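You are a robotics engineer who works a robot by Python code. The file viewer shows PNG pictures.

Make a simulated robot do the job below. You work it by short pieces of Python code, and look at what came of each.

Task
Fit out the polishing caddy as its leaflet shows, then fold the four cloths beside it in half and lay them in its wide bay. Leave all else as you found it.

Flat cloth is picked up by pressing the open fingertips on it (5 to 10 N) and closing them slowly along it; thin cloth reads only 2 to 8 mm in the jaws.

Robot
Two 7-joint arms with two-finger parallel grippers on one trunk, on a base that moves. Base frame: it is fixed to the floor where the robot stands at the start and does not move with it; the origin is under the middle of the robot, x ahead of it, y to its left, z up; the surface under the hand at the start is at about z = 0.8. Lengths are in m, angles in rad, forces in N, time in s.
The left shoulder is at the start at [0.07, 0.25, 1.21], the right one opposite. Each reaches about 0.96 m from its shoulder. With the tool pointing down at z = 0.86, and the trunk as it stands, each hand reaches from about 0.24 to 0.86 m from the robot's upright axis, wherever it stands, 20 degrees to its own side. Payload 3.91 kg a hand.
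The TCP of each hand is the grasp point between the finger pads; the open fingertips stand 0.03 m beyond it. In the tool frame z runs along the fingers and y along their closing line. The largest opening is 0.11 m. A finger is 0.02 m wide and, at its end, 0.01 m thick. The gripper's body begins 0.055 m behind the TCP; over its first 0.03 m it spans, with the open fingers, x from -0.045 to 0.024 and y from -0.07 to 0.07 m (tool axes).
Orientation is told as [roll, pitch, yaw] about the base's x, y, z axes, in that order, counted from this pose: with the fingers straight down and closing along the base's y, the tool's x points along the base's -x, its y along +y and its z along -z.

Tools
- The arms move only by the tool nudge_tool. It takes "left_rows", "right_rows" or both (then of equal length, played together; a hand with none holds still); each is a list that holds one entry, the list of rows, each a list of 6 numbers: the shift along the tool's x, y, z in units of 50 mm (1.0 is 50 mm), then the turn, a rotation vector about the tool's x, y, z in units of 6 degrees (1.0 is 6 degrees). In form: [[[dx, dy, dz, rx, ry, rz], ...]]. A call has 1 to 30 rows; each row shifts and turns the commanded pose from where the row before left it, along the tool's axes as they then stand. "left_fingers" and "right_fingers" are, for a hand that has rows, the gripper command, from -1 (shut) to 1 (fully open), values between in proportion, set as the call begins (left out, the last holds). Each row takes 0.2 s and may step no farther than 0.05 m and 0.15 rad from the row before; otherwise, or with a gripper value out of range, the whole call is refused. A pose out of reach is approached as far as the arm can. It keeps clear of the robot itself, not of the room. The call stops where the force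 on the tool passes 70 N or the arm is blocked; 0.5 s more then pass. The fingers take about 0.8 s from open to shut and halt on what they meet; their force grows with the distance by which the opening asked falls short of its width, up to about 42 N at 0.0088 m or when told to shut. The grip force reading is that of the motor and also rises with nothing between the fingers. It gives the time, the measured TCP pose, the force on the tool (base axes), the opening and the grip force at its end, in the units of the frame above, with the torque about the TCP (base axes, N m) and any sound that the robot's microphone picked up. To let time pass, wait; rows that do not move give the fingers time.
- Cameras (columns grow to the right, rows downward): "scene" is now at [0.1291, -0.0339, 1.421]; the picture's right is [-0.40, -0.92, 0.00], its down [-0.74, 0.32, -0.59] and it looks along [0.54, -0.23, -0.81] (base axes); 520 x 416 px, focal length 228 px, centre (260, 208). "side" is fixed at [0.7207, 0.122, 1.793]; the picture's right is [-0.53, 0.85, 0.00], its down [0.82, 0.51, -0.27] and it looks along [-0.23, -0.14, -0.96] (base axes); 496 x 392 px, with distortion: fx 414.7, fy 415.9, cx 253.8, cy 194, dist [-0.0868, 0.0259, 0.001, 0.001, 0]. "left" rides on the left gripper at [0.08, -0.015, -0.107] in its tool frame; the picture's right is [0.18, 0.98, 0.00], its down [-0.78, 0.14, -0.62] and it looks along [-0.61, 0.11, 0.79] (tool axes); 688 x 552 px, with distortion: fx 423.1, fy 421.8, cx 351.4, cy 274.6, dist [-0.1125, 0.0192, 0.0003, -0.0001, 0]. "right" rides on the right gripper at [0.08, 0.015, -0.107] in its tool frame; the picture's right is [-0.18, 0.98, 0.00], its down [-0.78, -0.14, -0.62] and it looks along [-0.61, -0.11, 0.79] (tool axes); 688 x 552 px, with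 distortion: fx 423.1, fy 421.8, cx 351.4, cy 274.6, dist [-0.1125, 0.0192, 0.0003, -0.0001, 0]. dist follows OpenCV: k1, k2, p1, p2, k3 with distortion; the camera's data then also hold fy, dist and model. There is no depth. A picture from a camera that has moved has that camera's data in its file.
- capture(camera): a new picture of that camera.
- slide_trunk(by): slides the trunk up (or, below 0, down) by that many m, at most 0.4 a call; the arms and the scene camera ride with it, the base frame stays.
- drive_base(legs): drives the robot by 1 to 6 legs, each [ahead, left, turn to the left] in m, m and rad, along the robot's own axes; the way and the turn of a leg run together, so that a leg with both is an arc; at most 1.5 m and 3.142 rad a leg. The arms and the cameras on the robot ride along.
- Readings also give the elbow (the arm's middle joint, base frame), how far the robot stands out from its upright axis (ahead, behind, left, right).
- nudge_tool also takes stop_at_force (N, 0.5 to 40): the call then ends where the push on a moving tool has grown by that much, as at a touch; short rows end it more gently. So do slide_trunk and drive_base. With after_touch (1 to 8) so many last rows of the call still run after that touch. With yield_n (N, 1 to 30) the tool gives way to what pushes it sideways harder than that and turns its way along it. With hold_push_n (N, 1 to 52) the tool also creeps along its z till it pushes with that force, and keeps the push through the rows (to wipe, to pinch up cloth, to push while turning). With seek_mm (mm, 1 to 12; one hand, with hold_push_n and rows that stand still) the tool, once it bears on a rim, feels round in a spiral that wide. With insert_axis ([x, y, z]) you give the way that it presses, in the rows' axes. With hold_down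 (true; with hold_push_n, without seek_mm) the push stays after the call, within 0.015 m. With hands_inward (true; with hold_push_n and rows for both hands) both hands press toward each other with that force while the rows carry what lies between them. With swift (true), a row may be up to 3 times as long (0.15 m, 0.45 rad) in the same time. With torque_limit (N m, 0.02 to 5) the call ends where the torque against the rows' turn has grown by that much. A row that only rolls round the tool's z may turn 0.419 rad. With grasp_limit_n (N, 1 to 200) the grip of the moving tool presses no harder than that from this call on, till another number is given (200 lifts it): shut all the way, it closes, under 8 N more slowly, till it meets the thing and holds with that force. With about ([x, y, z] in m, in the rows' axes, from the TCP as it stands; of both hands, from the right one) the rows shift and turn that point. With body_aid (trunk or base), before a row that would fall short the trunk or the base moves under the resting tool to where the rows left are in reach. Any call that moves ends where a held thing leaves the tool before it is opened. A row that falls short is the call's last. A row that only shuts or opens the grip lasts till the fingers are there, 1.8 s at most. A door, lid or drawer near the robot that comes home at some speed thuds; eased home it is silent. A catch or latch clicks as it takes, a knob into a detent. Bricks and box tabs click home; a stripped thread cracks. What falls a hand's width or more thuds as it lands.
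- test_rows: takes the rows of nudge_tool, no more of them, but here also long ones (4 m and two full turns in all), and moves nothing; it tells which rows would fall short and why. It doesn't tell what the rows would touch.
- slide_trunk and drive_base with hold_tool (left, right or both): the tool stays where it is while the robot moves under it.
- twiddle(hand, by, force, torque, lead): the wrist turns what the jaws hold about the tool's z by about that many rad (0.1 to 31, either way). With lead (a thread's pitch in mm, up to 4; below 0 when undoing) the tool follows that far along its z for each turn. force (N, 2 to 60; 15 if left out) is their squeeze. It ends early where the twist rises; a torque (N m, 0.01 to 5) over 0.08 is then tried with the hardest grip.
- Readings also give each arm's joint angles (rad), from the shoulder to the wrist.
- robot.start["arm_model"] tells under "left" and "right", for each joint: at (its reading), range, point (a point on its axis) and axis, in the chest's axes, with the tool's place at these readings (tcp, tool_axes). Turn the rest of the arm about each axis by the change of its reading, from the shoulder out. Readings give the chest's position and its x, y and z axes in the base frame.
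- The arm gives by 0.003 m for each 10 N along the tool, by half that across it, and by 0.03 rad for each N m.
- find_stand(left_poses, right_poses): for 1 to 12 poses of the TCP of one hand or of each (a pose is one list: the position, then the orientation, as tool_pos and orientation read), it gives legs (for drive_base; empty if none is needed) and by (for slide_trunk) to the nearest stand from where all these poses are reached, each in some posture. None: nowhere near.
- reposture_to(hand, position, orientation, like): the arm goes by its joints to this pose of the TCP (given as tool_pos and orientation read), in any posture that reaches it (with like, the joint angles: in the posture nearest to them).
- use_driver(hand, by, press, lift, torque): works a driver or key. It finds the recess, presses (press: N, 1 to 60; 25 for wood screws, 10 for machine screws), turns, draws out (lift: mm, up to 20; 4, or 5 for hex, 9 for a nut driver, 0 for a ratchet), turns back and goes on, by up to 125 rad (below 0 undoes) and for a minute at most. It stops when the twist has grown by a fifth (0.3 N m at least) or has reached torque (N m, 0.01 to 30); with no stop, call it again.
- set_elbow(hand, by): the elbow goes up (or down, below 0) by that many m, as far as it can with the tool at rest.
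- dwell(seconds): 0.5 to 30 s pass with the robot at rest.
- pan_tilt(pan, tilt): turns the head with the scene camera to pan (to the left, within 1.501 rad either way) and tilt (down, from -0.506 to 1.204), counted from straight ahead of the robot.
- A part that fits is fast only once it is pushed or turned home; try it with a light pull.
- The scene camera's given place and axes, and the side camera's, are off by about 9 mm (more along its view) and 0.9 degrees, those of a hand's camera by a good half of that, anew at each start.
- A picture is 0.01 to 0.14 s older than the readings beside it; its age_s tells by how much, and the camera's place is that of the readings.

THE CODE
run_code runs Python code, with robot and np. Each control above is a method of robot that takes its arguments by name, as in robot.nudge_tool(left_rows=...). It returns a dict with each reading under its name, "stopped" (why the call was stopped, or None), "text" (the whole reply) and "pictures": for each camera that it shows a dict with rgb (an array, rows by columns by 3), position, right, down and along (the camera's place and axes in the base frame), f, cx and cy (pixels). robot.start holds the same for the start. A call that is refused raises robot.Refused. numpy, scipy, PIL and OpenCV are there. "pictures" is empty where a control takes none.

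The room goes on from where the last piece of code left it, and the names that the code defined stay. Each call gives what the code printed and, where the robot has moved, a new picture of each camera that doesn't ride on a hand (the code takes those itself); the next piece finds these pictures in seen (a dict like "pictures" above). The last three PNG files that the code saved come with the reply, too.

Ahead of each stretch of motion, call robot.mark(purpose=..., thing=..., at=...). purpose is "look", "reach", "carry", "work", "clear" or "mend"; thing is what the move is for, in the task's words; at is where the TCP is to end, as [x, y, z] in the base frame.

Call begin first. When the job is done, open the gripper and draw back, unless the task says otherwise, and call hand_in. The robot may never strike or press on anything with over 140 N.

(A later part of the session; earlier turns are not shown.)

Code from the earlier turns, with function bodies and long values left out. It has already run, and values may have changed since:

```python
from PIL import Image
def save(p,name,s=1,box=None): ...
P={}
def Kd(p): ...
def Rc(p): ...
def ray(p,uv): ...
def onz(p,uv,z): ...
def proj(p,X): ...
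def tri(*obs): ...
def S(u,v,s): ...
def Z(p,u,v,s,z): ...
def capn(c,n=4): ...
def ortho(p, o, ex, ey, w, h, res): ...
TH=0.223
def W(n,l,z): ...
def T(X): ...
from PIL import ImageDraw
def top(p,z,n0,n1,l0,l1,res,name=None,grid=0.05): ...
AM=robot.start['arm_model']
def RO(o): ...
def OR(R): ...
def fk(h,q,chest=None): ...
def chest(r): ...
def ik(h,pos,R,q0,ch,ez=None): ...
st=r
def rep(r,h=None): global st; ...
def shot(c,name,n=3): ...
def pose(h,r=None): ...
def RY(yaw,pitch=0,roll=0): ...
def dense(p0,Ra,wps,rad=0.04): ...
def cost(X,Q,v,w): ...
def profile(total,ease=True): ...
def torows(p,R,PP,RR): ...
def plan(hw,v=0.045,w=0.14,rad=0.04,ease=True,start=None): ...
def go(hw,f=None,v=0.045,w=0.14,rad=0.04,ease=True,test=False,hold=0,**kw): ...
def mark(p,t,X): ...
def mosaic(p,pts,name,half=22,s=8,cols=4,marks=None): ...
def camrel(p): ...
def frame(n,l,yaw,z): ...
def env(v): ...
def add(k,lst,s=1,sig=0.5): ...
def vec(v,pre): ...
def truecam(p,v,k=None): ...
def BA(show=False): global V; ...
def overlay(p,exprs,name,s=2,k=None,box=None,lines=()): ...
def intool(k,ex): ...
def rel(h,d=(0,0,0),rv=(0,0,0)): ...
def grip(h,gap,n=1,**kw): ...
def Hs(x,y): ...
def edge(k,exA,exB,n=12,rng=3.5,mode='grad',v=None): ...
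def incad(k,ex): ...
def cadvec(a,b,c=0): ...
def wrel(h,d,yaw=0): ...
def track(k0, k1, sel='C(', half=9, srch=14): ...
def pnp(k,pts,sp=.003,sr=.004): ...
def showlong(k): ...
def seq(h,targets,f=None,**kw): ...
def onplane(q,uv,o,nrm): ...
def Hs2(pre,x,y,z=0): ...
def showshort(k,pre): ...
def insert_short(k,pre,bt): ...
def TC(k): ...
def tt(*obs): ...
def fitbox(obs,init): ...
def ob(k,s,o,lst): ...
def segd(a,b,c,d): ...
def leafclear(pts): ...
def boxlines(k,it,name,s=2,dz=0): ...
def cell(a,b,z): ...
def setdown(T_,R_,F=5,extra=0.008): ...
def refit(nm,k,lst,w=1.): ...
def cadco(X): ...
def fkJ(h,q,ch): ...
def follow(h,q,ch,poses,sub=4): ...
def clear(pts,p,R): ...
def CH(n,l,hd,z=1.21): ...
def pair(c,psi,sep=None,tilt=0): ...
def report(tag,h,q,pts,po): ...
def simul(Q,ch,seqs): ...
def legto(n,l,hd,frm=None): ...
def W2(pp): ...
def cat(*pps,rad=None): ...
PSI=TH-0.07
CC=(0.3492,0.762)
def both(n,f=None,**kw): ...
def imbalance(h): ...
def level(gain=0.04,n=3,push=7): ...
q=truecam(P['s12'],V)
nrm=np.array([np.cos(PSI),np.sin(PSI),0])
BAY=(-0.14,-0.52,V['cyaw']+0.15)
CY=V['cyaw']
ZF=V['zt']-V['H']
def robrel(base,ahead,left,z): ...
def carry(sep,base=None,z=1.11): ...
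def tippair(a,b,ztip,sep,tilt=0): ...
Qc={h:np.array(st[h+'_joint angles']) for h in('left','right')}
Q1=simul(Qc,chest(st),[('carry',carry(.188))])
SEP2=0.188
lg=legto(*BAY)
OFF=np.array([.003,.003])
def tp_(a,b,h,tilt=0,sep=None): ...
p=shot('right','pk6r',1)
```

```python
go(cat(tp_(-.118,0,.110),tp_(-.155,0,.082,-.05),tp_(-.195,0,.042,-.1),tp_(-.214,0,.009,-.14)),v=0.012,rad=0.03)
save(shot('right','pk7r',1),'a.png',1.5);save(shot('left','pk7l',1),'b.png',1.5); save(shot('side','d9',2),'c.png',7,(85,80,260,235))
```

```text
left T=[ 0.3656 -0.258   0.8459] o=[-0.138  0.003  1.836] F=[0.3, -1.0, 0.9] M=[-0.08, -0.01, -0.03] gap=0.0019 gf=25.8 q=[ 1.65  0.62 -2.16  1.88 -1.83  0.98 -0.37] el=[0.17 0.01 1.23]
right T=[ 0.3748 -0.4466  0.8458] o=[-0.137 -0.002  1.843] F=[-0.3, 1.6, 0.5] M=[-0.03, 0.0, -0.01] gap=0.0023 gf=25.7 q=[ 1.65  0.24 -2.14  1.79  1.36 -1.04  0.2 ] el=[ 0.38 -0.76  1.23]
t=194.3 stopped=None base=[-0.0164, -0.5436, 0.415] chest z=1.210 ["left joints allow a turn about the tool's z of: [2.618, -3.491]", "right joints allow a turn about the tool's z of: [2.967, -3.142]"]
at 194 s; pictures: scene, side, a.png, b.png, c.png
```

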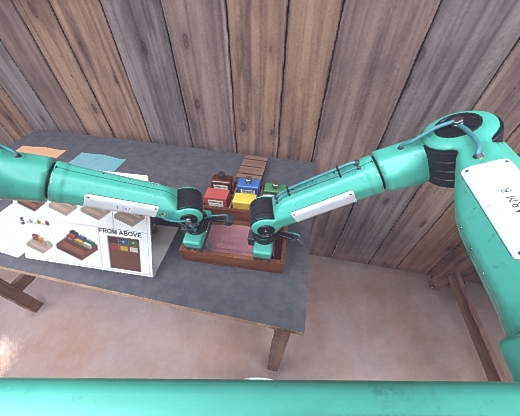

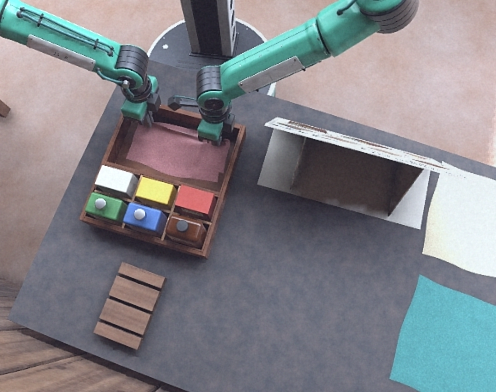

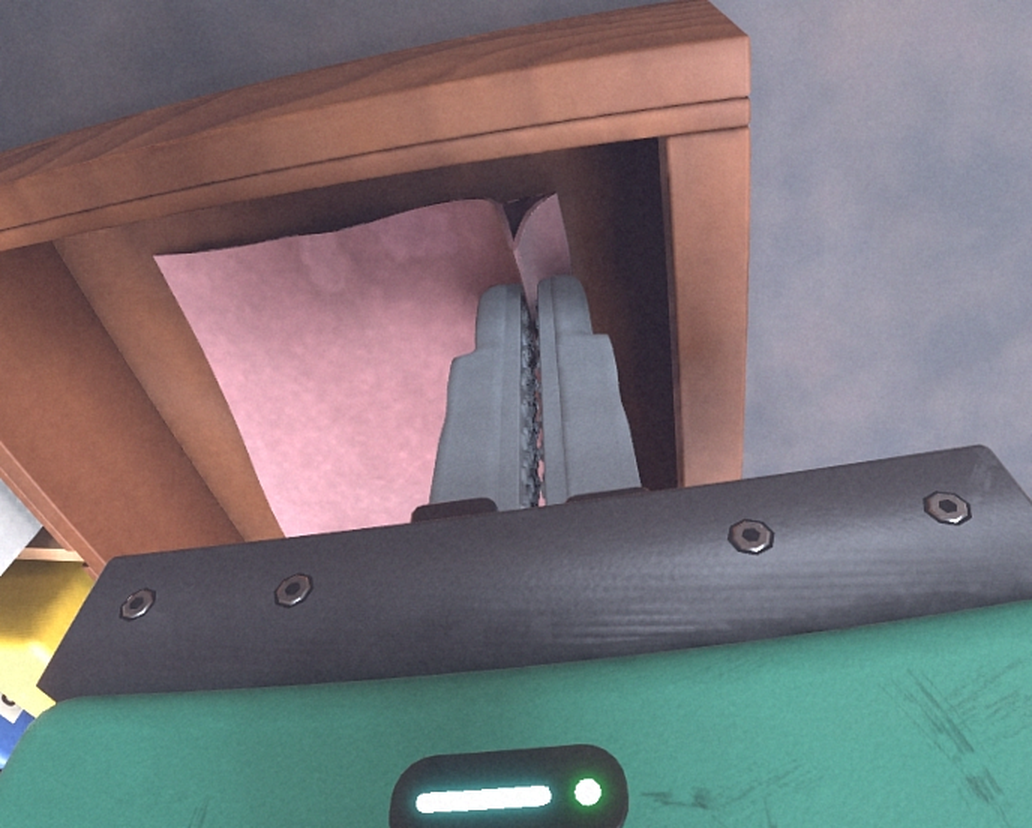

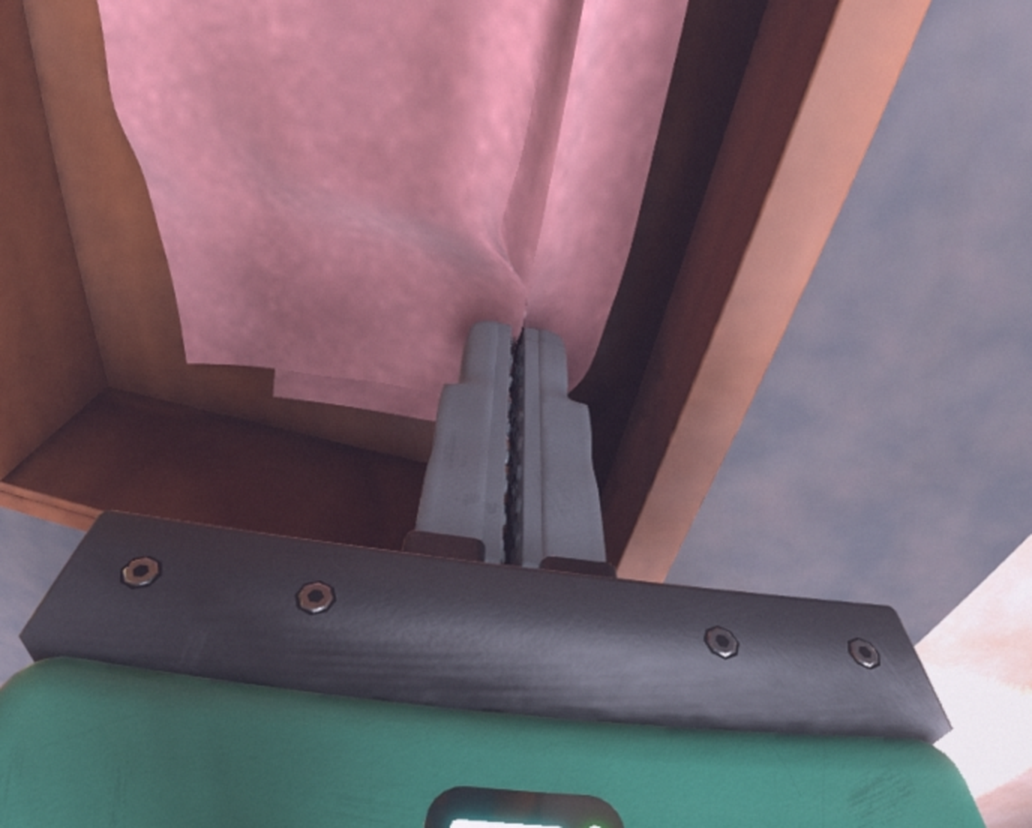

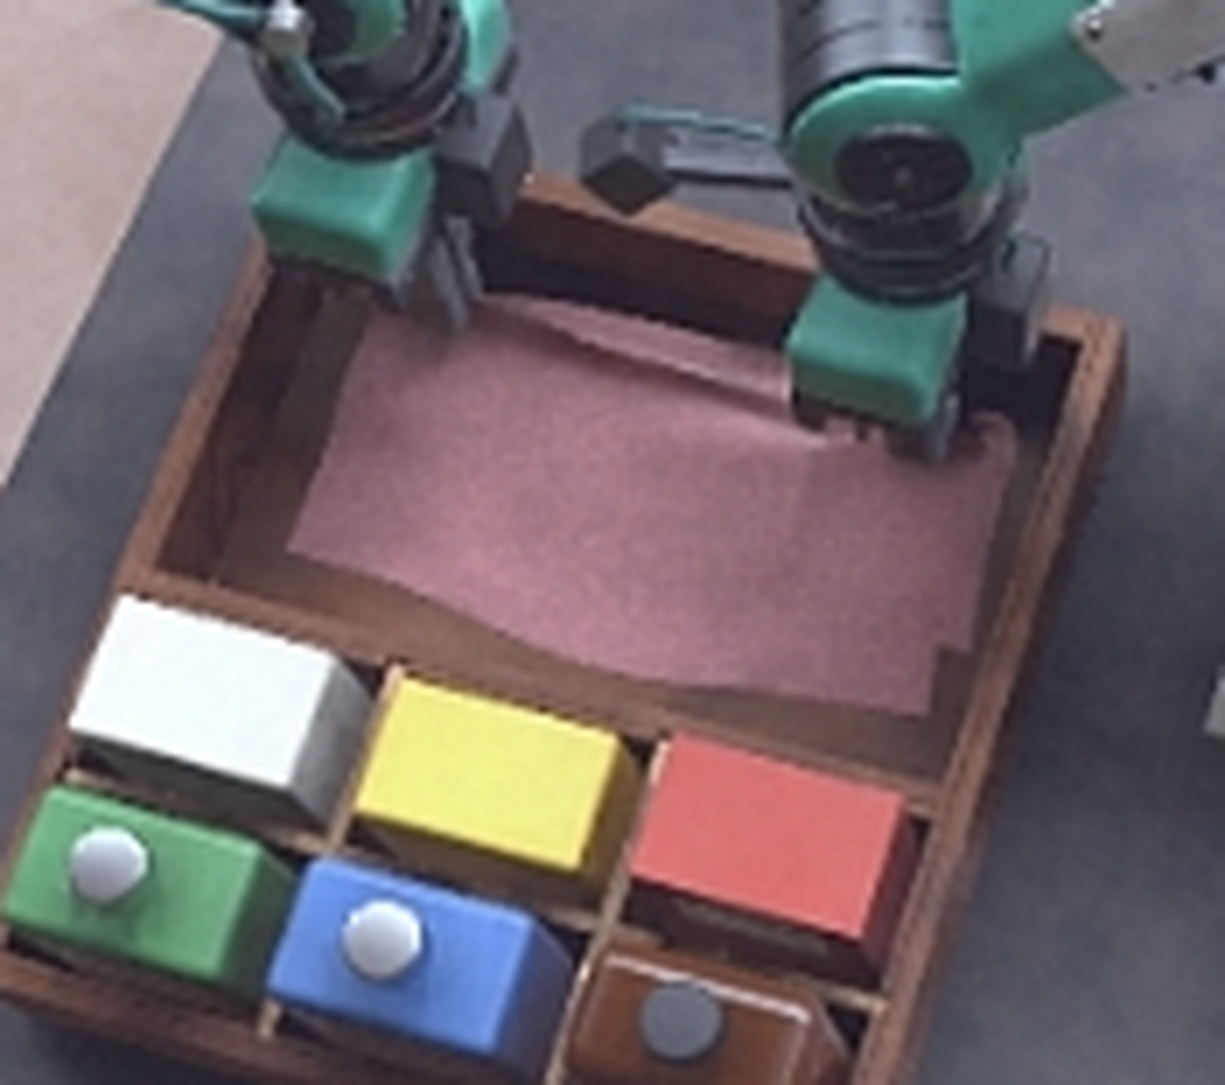

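```python
def bayview(k,name,h=0.003,res=0.0004):
    p=P[k];q=truecam(p,V,None);C=env(V)['C'];A=C(1,0)-C(0,0);B=C(0,1)-C(0,0)
    a1,b1=-0.06,0.17;o=C(a1,b1,-V['H']+h)
    im=Image.fromarray(ortho(q,o,-B,-A,0.34,0.21,res));d=ImageDraw.Draw(im)
    for a in np.arange(-.26,-.06,.02):
        d.text((2,(a1-a)/res-5),'%.2f'%a,fill=(255,255,255))
        for b in np.arange(-.16,.17,.02): u=(b1-b)/res;v=(a1-a)/res;d.line([u-2,v,u+2,v],fill=(255,255,0));d.line([u,v-2,u,v+2],fill=(255,255,0))
    for b in np.arange(-.16,.17,.04): d.text(((b1-b)/res-12,2),'%.2f'%b,fill=(255,255,255))
    if name: im.save(name)
    return im
def stack(ims,name):
    out=Image.new('RGB',(max(i.width for i in ims),sum(i.height for i in ims)));y=0
    for i in ims: out.paste(i,(0,y));y+=i.height
    out.save(name)
stack([bayview(k,None) for k in('pk7l','pk7r','d9')],'a.png')
```

```text
at 194 s; pictures: a.png
```

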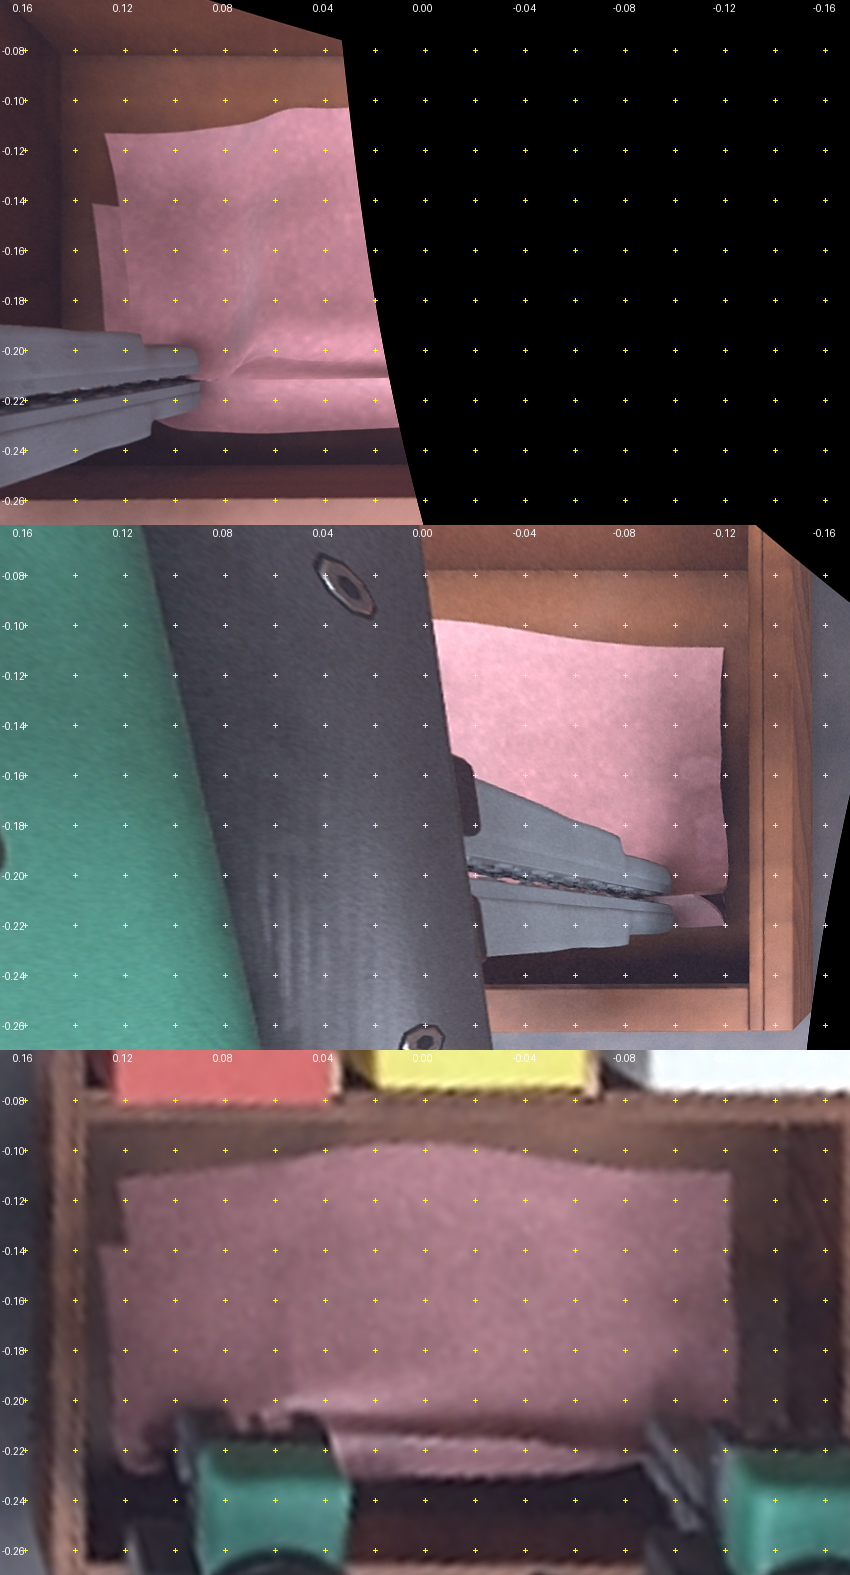

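```python
mark('mend','the pink cloth',tp_(-.19,0,.01)['right'][0])
go(cat(tp_(-.175,0,.062,-.08),tp_(-.135,0,.108,-.03),tp_(-.100,0,.135)),v=0.018,rad=0.03)
shot('right','pk8r',1);shot('left','pk8l',1);shot('side','d10',1);shot('scene','s15',1)
save(P['pk8r'],'a.png',2,(200,0,500,300)); save(P['d10'],'b.png',9,(105,115,245,215)); save(P['s15'],'c.png',9,(180,175,300,250))
```

```text
left T=[ 0.4838 -0.2526  0.9721] o=[-0.006  0.     1.845] F=[-0.2, -0.4, 0.7] M=[-0.09, -0.09, -0.03] gap=0.0019 gf=25.9 q=[ 1.76  0.49 -1.98  1.47 -1.38  1.27 -0.79] el=[ 0.2  -0.03  1.27]
right T=[ 0.493  -0.4408  0.9713] o=[-0.002  0.005  1.841] F=[-0.4, 0.6, -0.4] M=[0.04, -0.04, -0.02] gap=0.0023 gf=26.3 q=[ 1.74  0.28 -1.95  1.45  1.78 -1.27 -0.32] el=[ 0.37 -0.78  1.27]
t=197.3 stopped=None base=[-0.0164, -0.5436, 0.415] chest z=1.212 ["left joints allow a turn about the tool's z of: [2.094, -4.014]", "right joints allow a turn about the tool's z of: [3.491, -2.618]"]
at 198 s; pictures: scene, side, a.png, b.png, c.png
```

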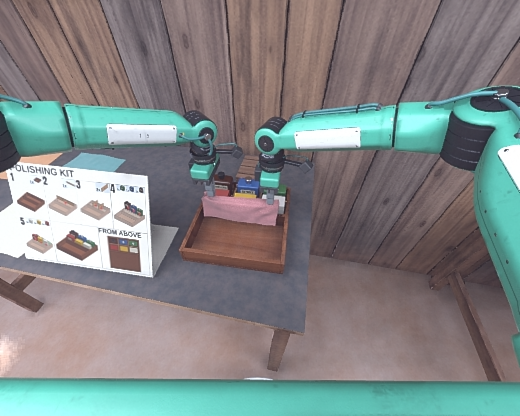

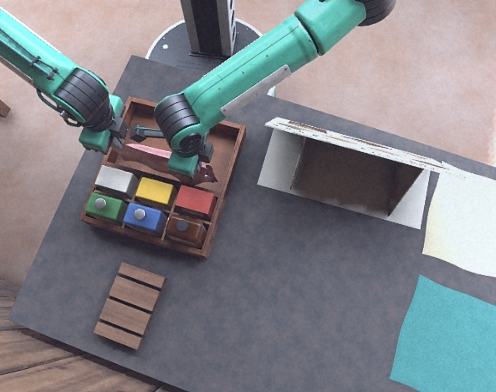

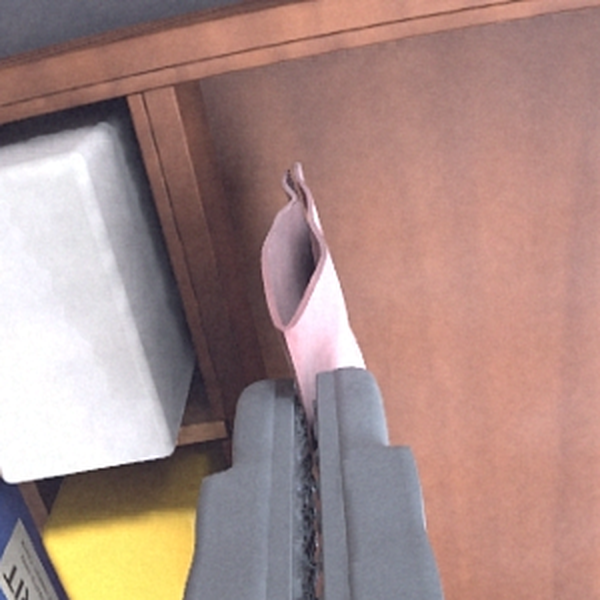

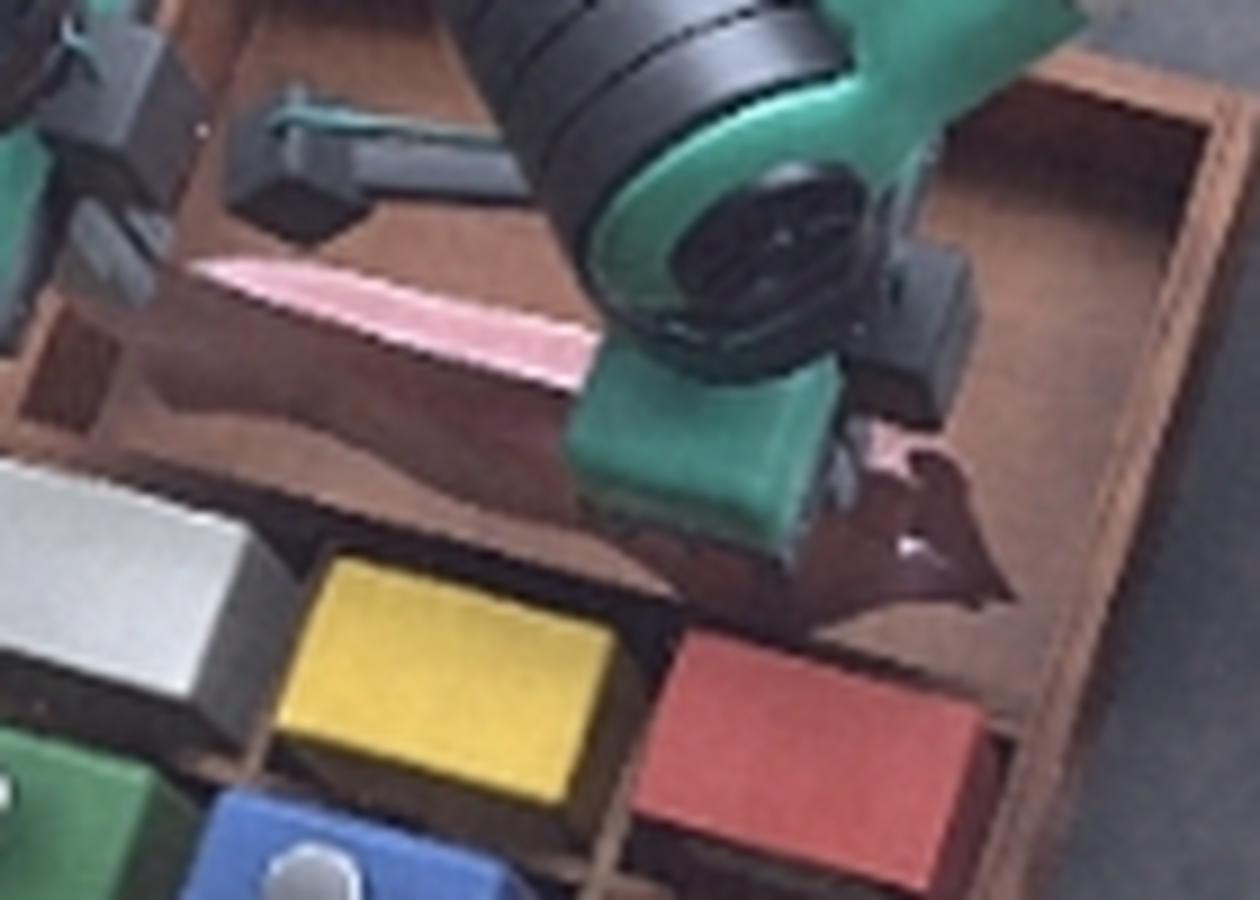

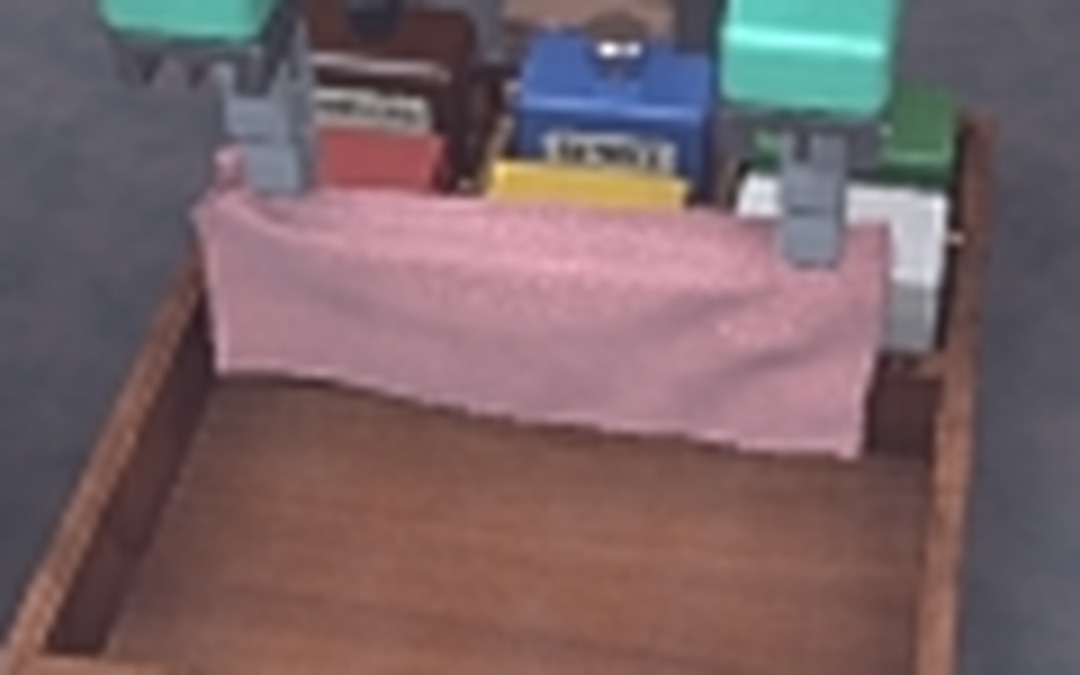

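```python
def checkpath(pps,lim=0.03,verbose=False):
    ch=chest(st);m=1
    for h in('left','right'):
        p,R=pose(h);X,Q=dense(p,R,[pp[h] for pp in pps]);idx=np.linspace(0,len(X)-1,6*len(pps)+1).astype(int)
        poses=[(X[i],Q[int(i)].as_matrix()) for i in idx];o=follow(h,st[h+'_joint angles'],ch,poses)
        c=np.array([clear(pts,*po) for (q,pts),po in zip(o,poses)]);qs=np.array([q for q,_ in o]);rg=np.array(AM[h]['range'])
        print(h,'leaflet clearance',c.min(0).round(3),'joint margin',np.minimum(qs-rg[:,0],rg[:,1]-qs).min(0).round(2));m=min(m,c.min())
    assert m>lim
pps=[tp_(-.106,0,.108),tp_(-.128,0,.078,-.1),tp_(-.165,0,.038,-.25),tp_(-.194,0,.011,-.35)]
checkpath(pps)
mark('carry','the pink cloth',pps[-1]['right'][0])
go(cat(*pps),v=0.012,rad=0.03)
shot('right','pk9r',1);shot('left','pk9l',1);shot('side','d11',2)
stack([bayview(k,None) for k in('pk9l','pk9r','d11')],'a.png'); save(P['pk9r'],'b.png',1.5)
```

```text
left leaflet clearance [0.203 0.047 0.079] joint margin [1.22 0.88 0.4  0.58 0.71 0.74 2.2 ]
right leaflet clearance [0.574 0.262 0.267] joint margin [1.23 0.61 0.38 0.68 1.08 0.74 2.6 ]
left T=[ 0.379  -0.2573  0.8464] o=[-0.347 -0.002  1.838] F=[0.5, -0.8, 0.8] M=[-0.06, 0.05, -0.02] gap=0.0019 gf=26.3 q=[ 1.63  0.64 -2.18  1.94 -2.15  0.93 -0.16] el=[0.16 0.02 1.22]
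right T=[ 0.3884 -0.4449  0.8468] o=[-0.351 -0.003  1.843] F=[-0.4, 1.5, 0.2] M=[-0.01, 0.02, 0.0] gap=0.0023 gf=25.5 q=[ 1.67  0.2  -2.19  1.84  1.1  -1.07  0.42] el=[ 0.38 -0.75  1.24]
t=201.1 stopped=None base=[-0.0164, -0.5436, 0.415] chest z=1.213 ["left joints allow a turn about the tool's z of: [2.967, -4.189]", "right joints allow a turn about the tool's z of: [3.84, -3.491]"]
at 201 s; pictures: scene, side, a.png, b.png
```

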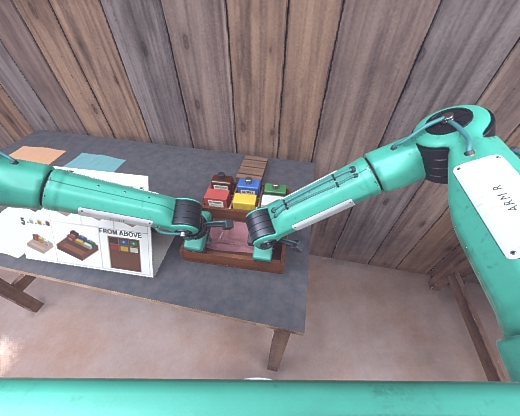

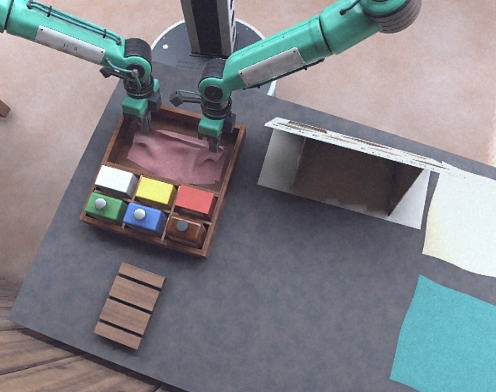

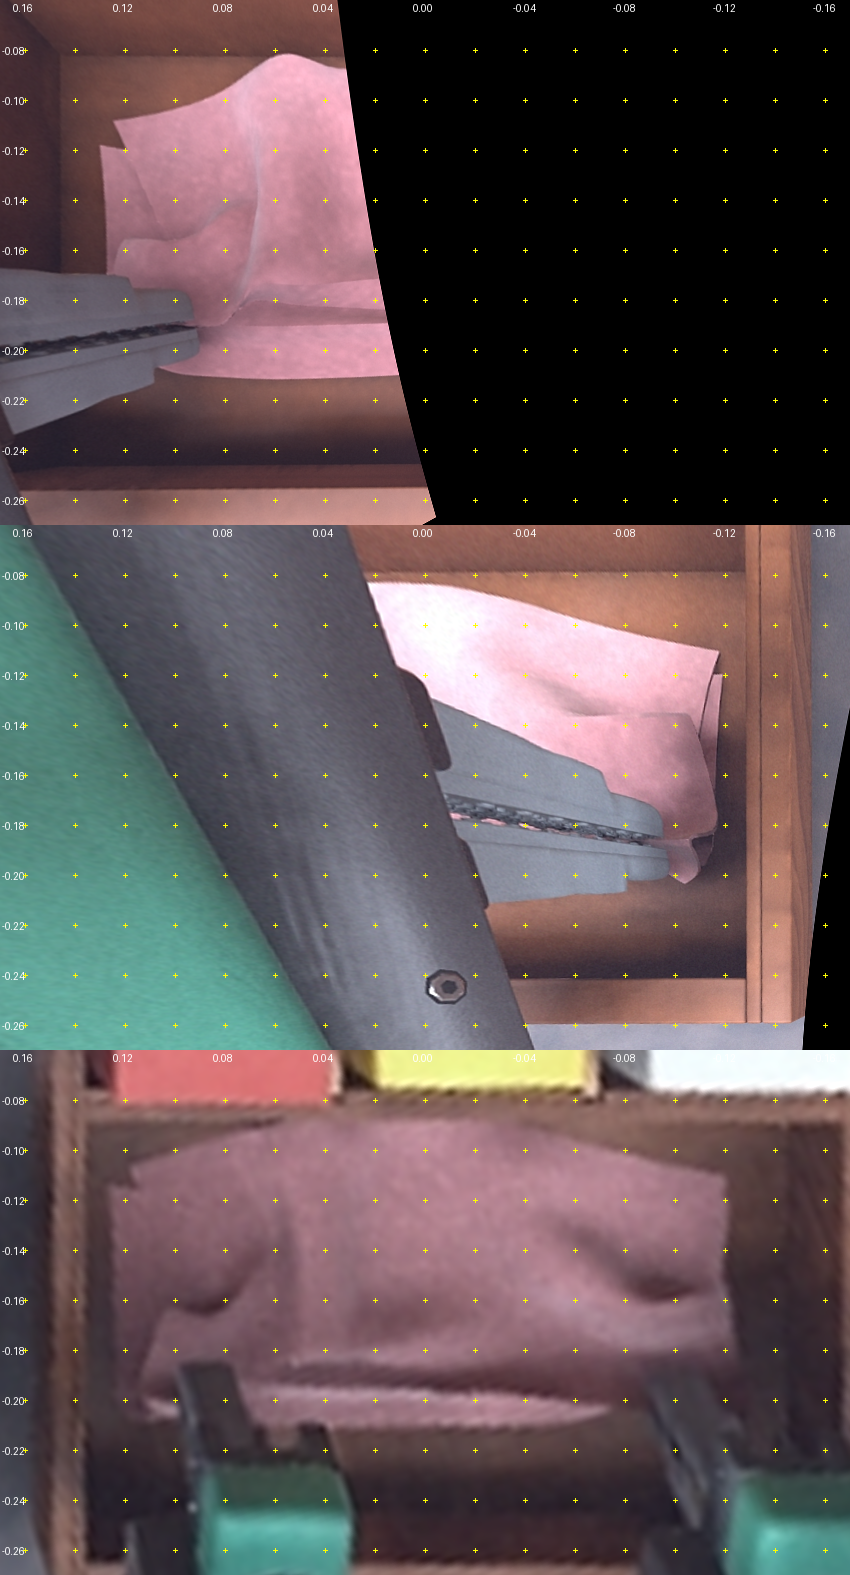

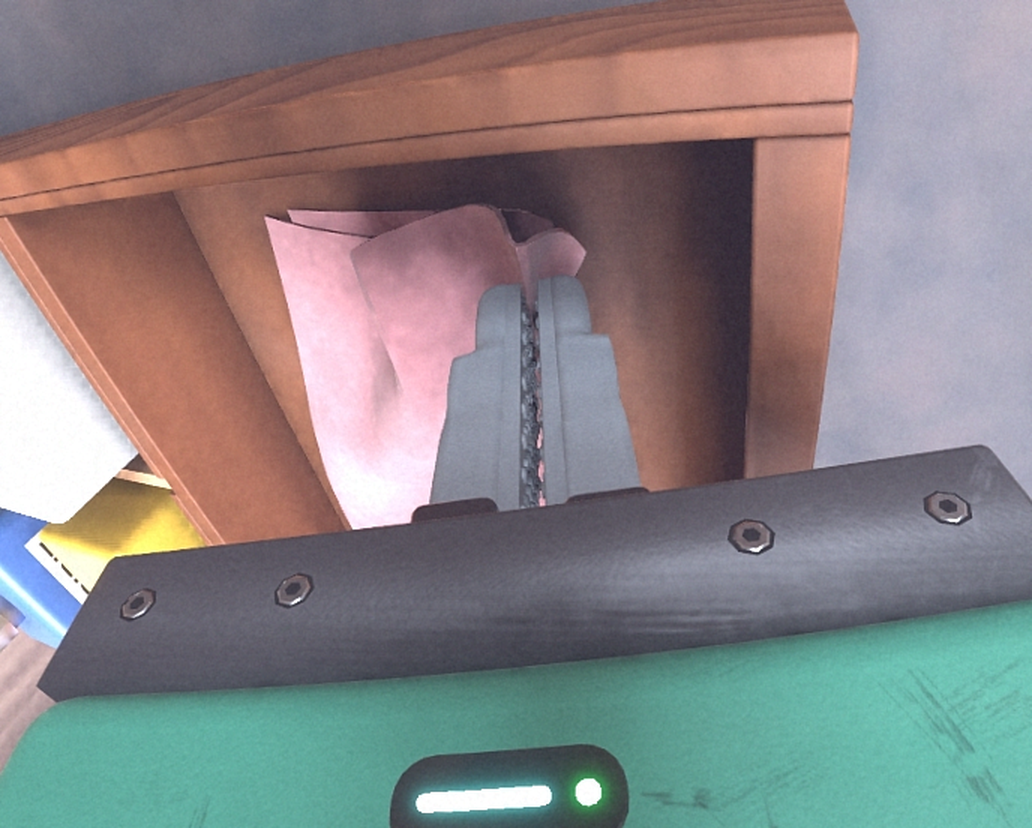

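```python
mark('clear','the pink cloth',tp_(-.22,0,.06)['right'][0])
both(3,f=0.016,grasp_limit_n=200)
shot('right','pk10r',1);shot('left','pk10l',1);shot('side','d12',2)
save(P['pk10l'],'a.png',1.5); save(P['pk10r'],'b.png',1.5); bayview('d12','c.png');
```

```text
left T=[ 0.3788 -0.2575  0.8465] o=[-0.346  0.     1.838] F=[0.2, 0.2, 0.4] M=[-0.02, 0.03, -0.01] gap=0.0160 gf=0.0 q=[ 1.63  0.64 -2.17  1.94 -2.15  0.93 -0.16] el=[0.16 0.02 1.22]
right T=[ 0.3888 -0.4452  0.8458] o=[-0.351 -0.003  1.843] F=[0.1, 0.2, 0.3] M=[-0.03, 0.03, 0.0] gap=0.0163 gf=0.1 q=[ 1.67  0.2  -2.2   1.84  1.1  -1.07  0.42] el=[ 0.38 -0.75  1.24]
t=202.7 stopped=None base=[-0.0164, -0.5436, 0.415] chest z=1.213 ["left joints allow a turn about the tool's z of: [2.967, -4.189]", "right joints allow a turn about the tool's z of: [3.84, -3.491]"]
at 203 s; pictures: scene, side, a.png, b.png, c.png
```

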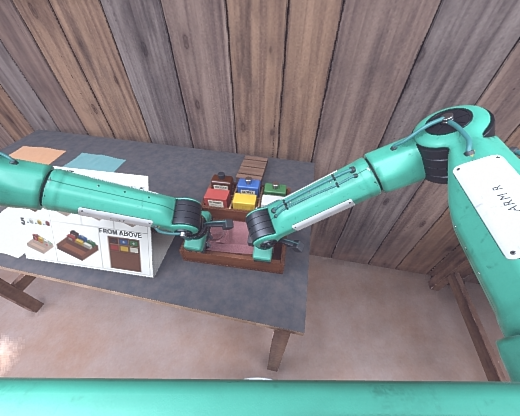

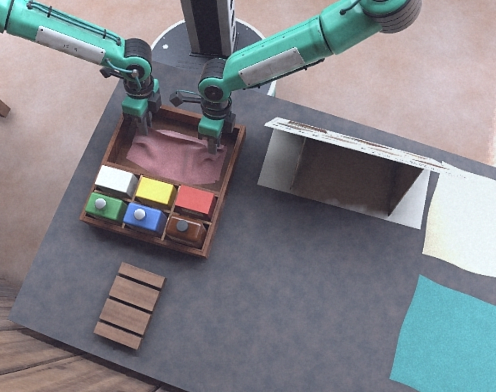

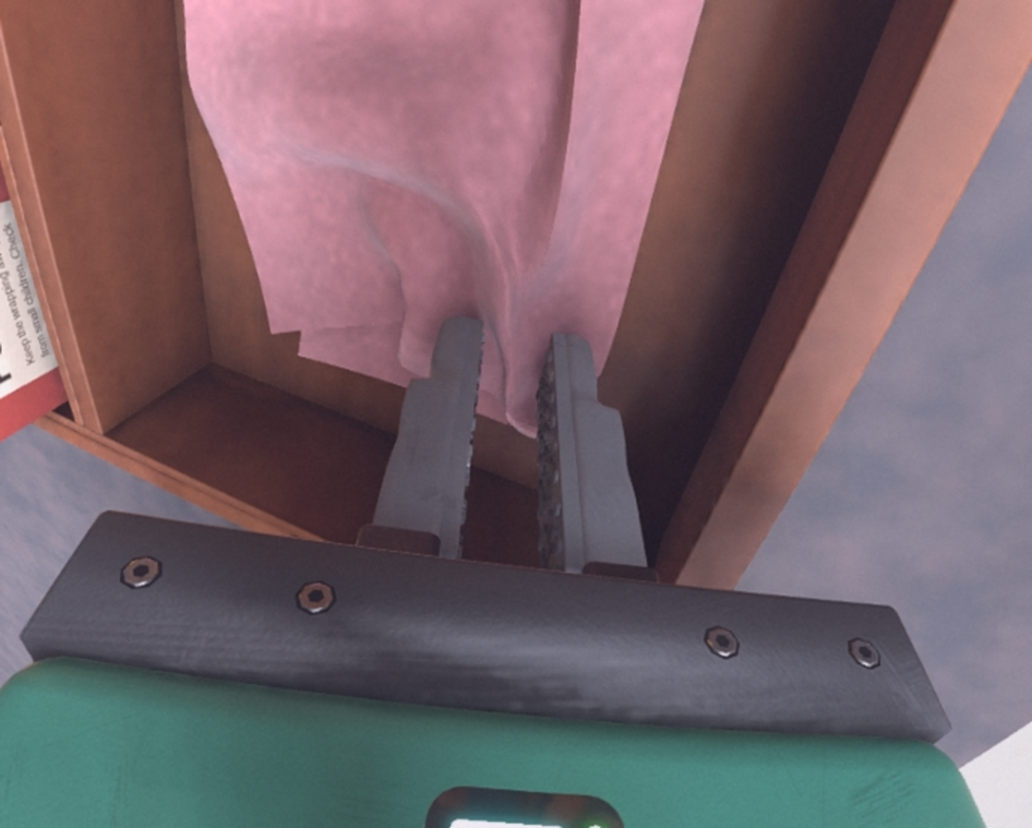

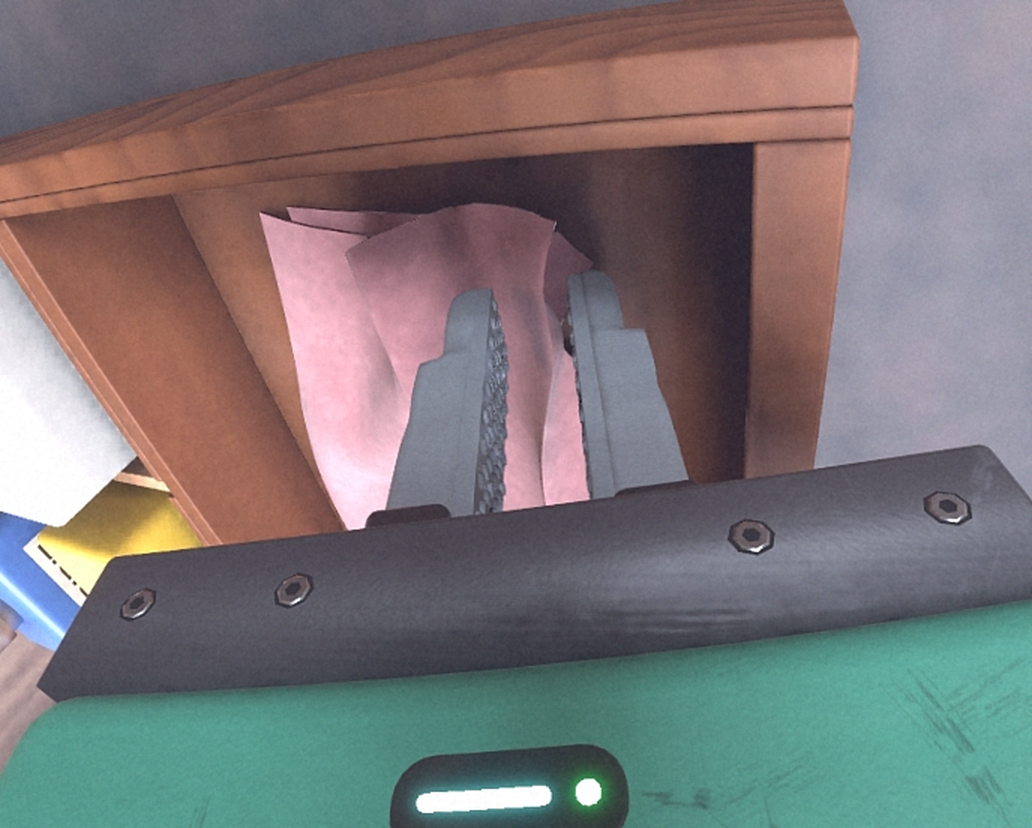

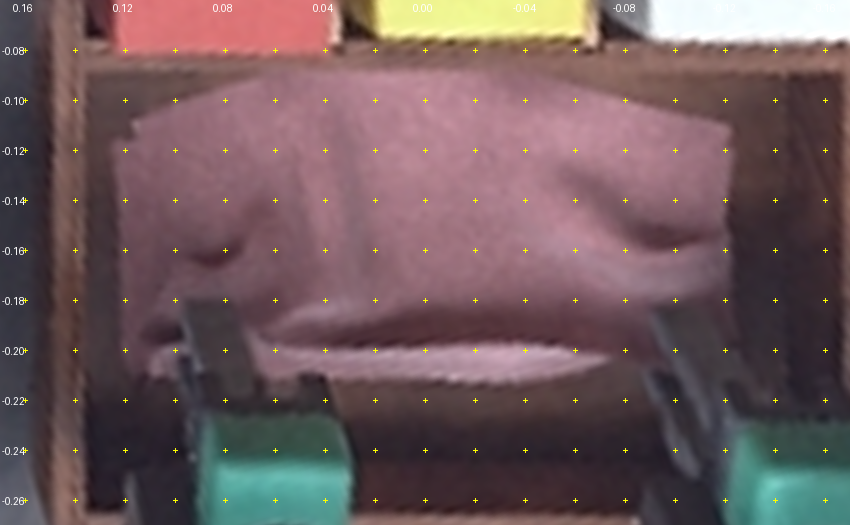

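```python
pps=[tp_(-.204,0,.009,-.17),tp_(-.222,0,.008,0),tp_(-.222,0,.03,0),tp_(-.205,0,.11,0)]
checkpath(pps)
mark('work','the pink cloth',pps[1]['right'][0])
go(cat(*pps[:2]),v=0.005,w=0.06,rad=0.01)
mark('clear','the pink cloth',pps[-1]['right'][0])
go(cat(*pps[2:]),v=0.02,rad=0.01)
shot('right','pk11r',1);shot('left','pk11l',1);shot('side','d13',2)
save(P['pk11l'],'a.png',1.5); save(P['pk11r'],'b.png',1.5); bayview('d13','c.png');
```

```text
left leaflet clearance [0.203 0.049 0.078] joint margin [1.17 0.98 0.39 0.58 0.72 0.84 2.43]
right leaflet clearance [0.573 0.262 0.267] joint margin [1.2  0.61 0.37 0.68 1.17 0.84 2.6 ]
left T=[ 0.3624 -0.2586  0.845 ] o=[ 0.002 -0.002  1.847] F=[-0.3, -0.1, 0.3] M=[0.01, -0.07, -0.01] gap=0.0160 gf=0.1 q=[ 1.66  0.58 -2.17  1.8  -1.64  1.02 -0.49] el=[ 0.18 -0.    1.23]
right T=[ 0.3708 -0.4457  0.845 ] o=[0.003 0.002 1.845] F=[-0.1, 0.0, 0.0] M=[0.0, -0.02, 0.0] gap=0.0163 gf=0.1 q=[ 1.61  0.26 -2.1   1.73  1.53 -1.05  0.04] el=[ 0.38 -0.77  1.22]
t=204.6 stopped=None base=[-0.0164, -0.5436, 0.415] chest z=1.215 ["left joints allow a turn about the tool's z of: [2.443, -3.491]", "right joints allow a turn about the tool's z of: [2.967, -2.967]"]
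left T=[ 0.3796 -0.2582  0.9463] o=[0.    0.    1.836] F=[-0.5, 0.2, 0.3] M=[-0.03, -0.07, -0.01] gap=0.0160 gf=0.1 q=[ 1.81  0.62 -2.08  1.84 -1.47  1.17 -0.57] el=[0.16 0.01 1.28]
right T=[ 0.3882 -0.4455  0.9469] o=[-0.004  0.     1.836] F=[0.0, 0.3, 0.1] M=[-0.04, 0.0, -0.01] gap=0.0163 gf=0.0 q=[ 1.78  0.3  -2.01  1.77  1.69 -1.16 -0.02] el=[ 0.37 -0.79  1.28]
t=206.5 stopped=None base=[-0.0164, -0.5436, 0.415] chest z=1.212 ["left joints allow a turn about the tool's z of: [2.443, -3.665]", "right joints allow a turn about the tool's z of: [3.316, -2.967]"]
at 206 s; pictures: scene, side, a.png, b.png, c.png
```

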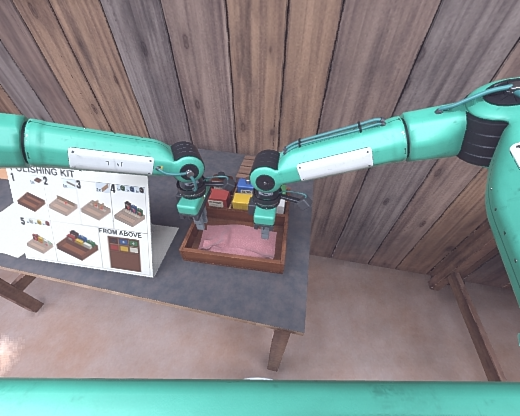

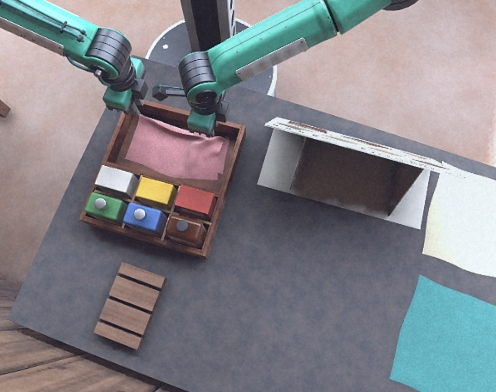

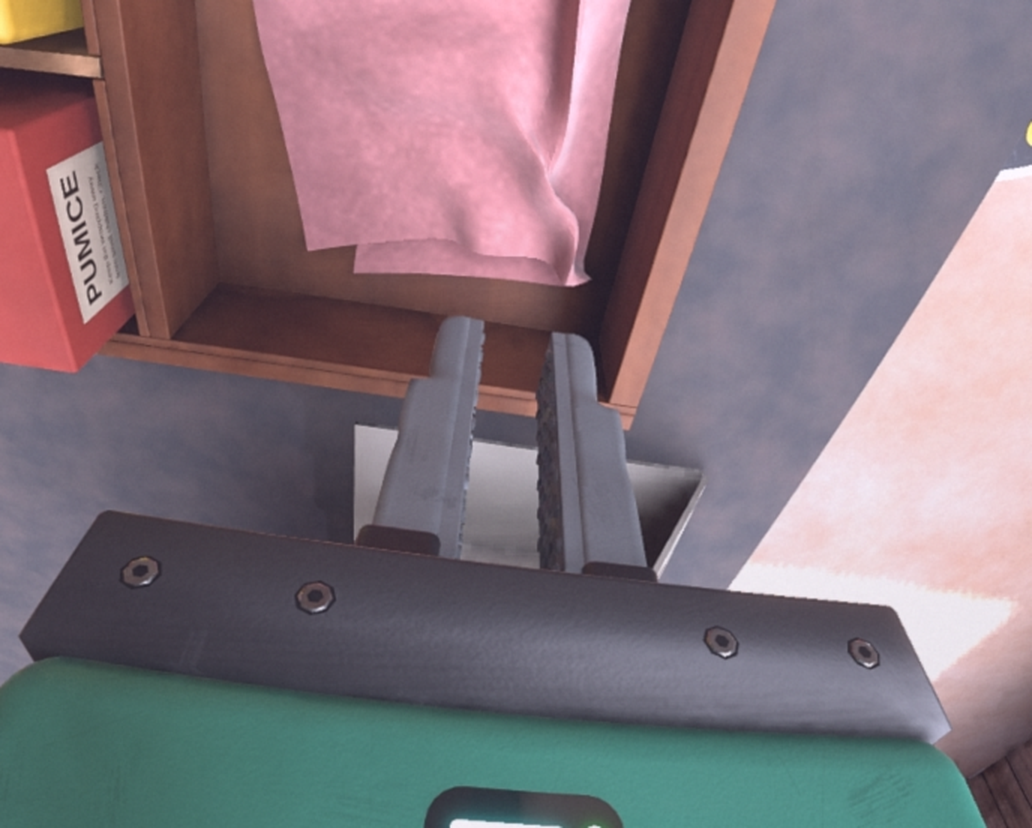

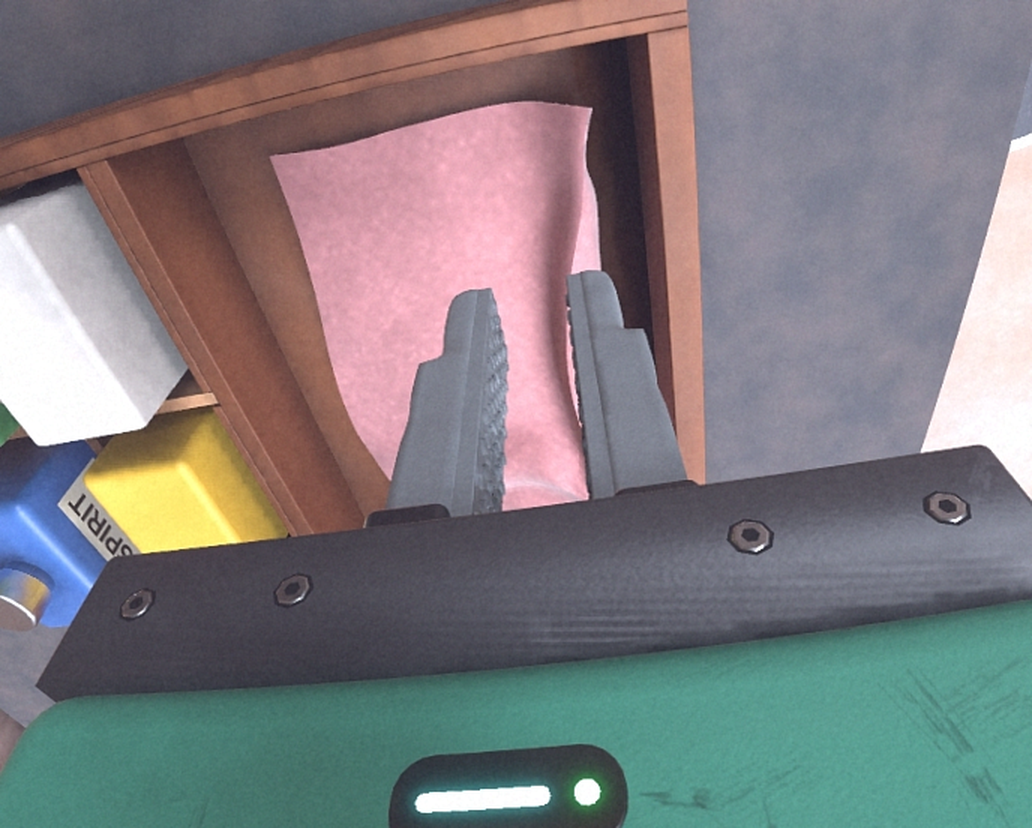

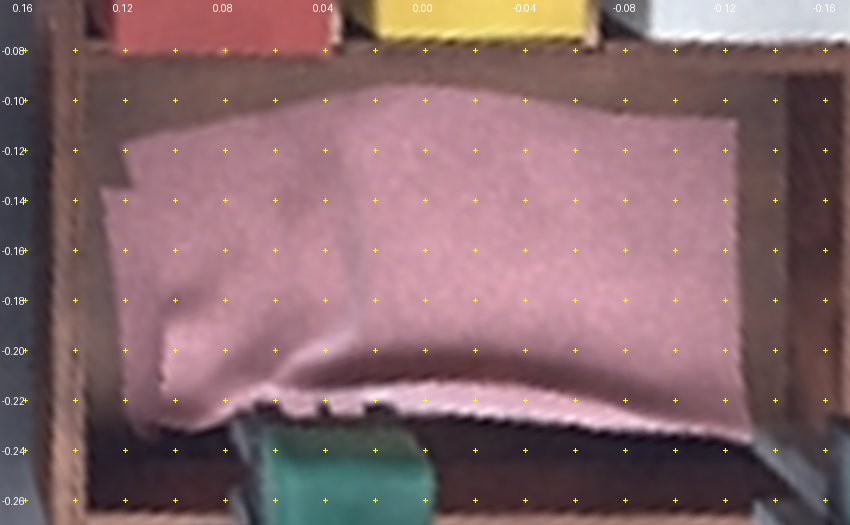

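```python
SEP=0.195
mark('reach','the orange cloth',W(.66,.665,.829))
pp=carry(SEP); checkpath([pp])
go(W2(pp),f=0.042,v=0.04)
shot('scene','s16',3); shot('side','d14',3); save(P['s16'],'a.png',9,(175,180,300,280)); bayview('d14','b.png')
lg=legto(0.0,0.60,TH+0.1); print(lg)
rep(robot.drive_base(legs=[lg])); print(T(np.r_[st['robot x, y, heading'][:2],0]))
shot('right','o1r');shot('left','o1l');shot('scene','s17',4)
def hstack(ims,name):
    out=Image.new('RGB',(sum(i.width for i in ims),max(i.height for i in ims)));x=0
    for i in ims: out.paste(i,(x,0));x+=i.width
    out.save(name)
hstack([top(truecam(P[k],V,None),.799,0.49,0.83,0.59,0.93,0.0006) for k in('o1r','o1l','s17')],'c.png')
```

```text
left leaflet clearance [0.247 0.085 0.08 ] joint margin [1.08 0.74 0.49 0.69 1.39 0.52 1.99]
right leaflet clearance [0.612 0.271 0.267] joint margin [1.09 0.64 0.55 0.75 0.93 0.52 2.45]
left T=[ 0.5483 -0.2485  1.1104] o=[0.003 0.002 1.836] F=[-0.1, 0.3, 0.4] M=[-0.03, -0.01, 0.0] gap=0.0418 gf=0.0 q=[ 1.9   0.36 -1.93  1.15 -1.2   1.48 -1.  ] el=[ 0.21 -0.08  1.33]
right T=[ 0.557  -0.4449  1.1096] o=[0.001 0.002 1.834] F=[-0.3, 0.1, 0.0] M=[-0.03, -0.03, 0.0] gap=0.0422 gf=0.1 q=[ 1.88  0.24 -1.87  1.19  1.93 -1.48 -0.53] el=[ 0.36 -0.76  1.33]
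t=208.7 stopped=None base=[-0.0164, -0.5436, 0.415] chest z=1.212 ["left joints allow a turn about the tool's z of: [1.92, -4.189]", "right joints allow a turn about the tool's z of: [3.84, -2.443]"]
[0.2987577974764466, 1.095096980399604, -0.09199999999999997]
left T=[0.7141 0.7957 1.1106] o=[0.002 0.    1.735] F=[-0.1, 0.2, 0.2] M=[-0.03, -0.02, -0.01] gap=0.0418 gf=0.0 q=[ 1.9   0.36 -1.93  1.15 -1.2   1.48 -1.  ] el=[0.4  1.   1.33]
right T=[0.7037 0.5995 1.1099] o=[ 0.004 -0.005  1.733] F=[-0.2, 0.1, -0.2] M=[-0.03, -0.02, 0.01] gap=0.0422 gf=0.0 q=[ 1.88  0.24 -1.87  1.19  1.94 -1.48 -0.53] el=[0.48 0.3  1.33]
t=214.6 stopped=None base=[-0.1304, 0.575, 0.307] chest z=1.212 []
[-0.      0.5896  0.    ]
at 215 s; pictures: scene, side, a.png, b.png, c.png
```

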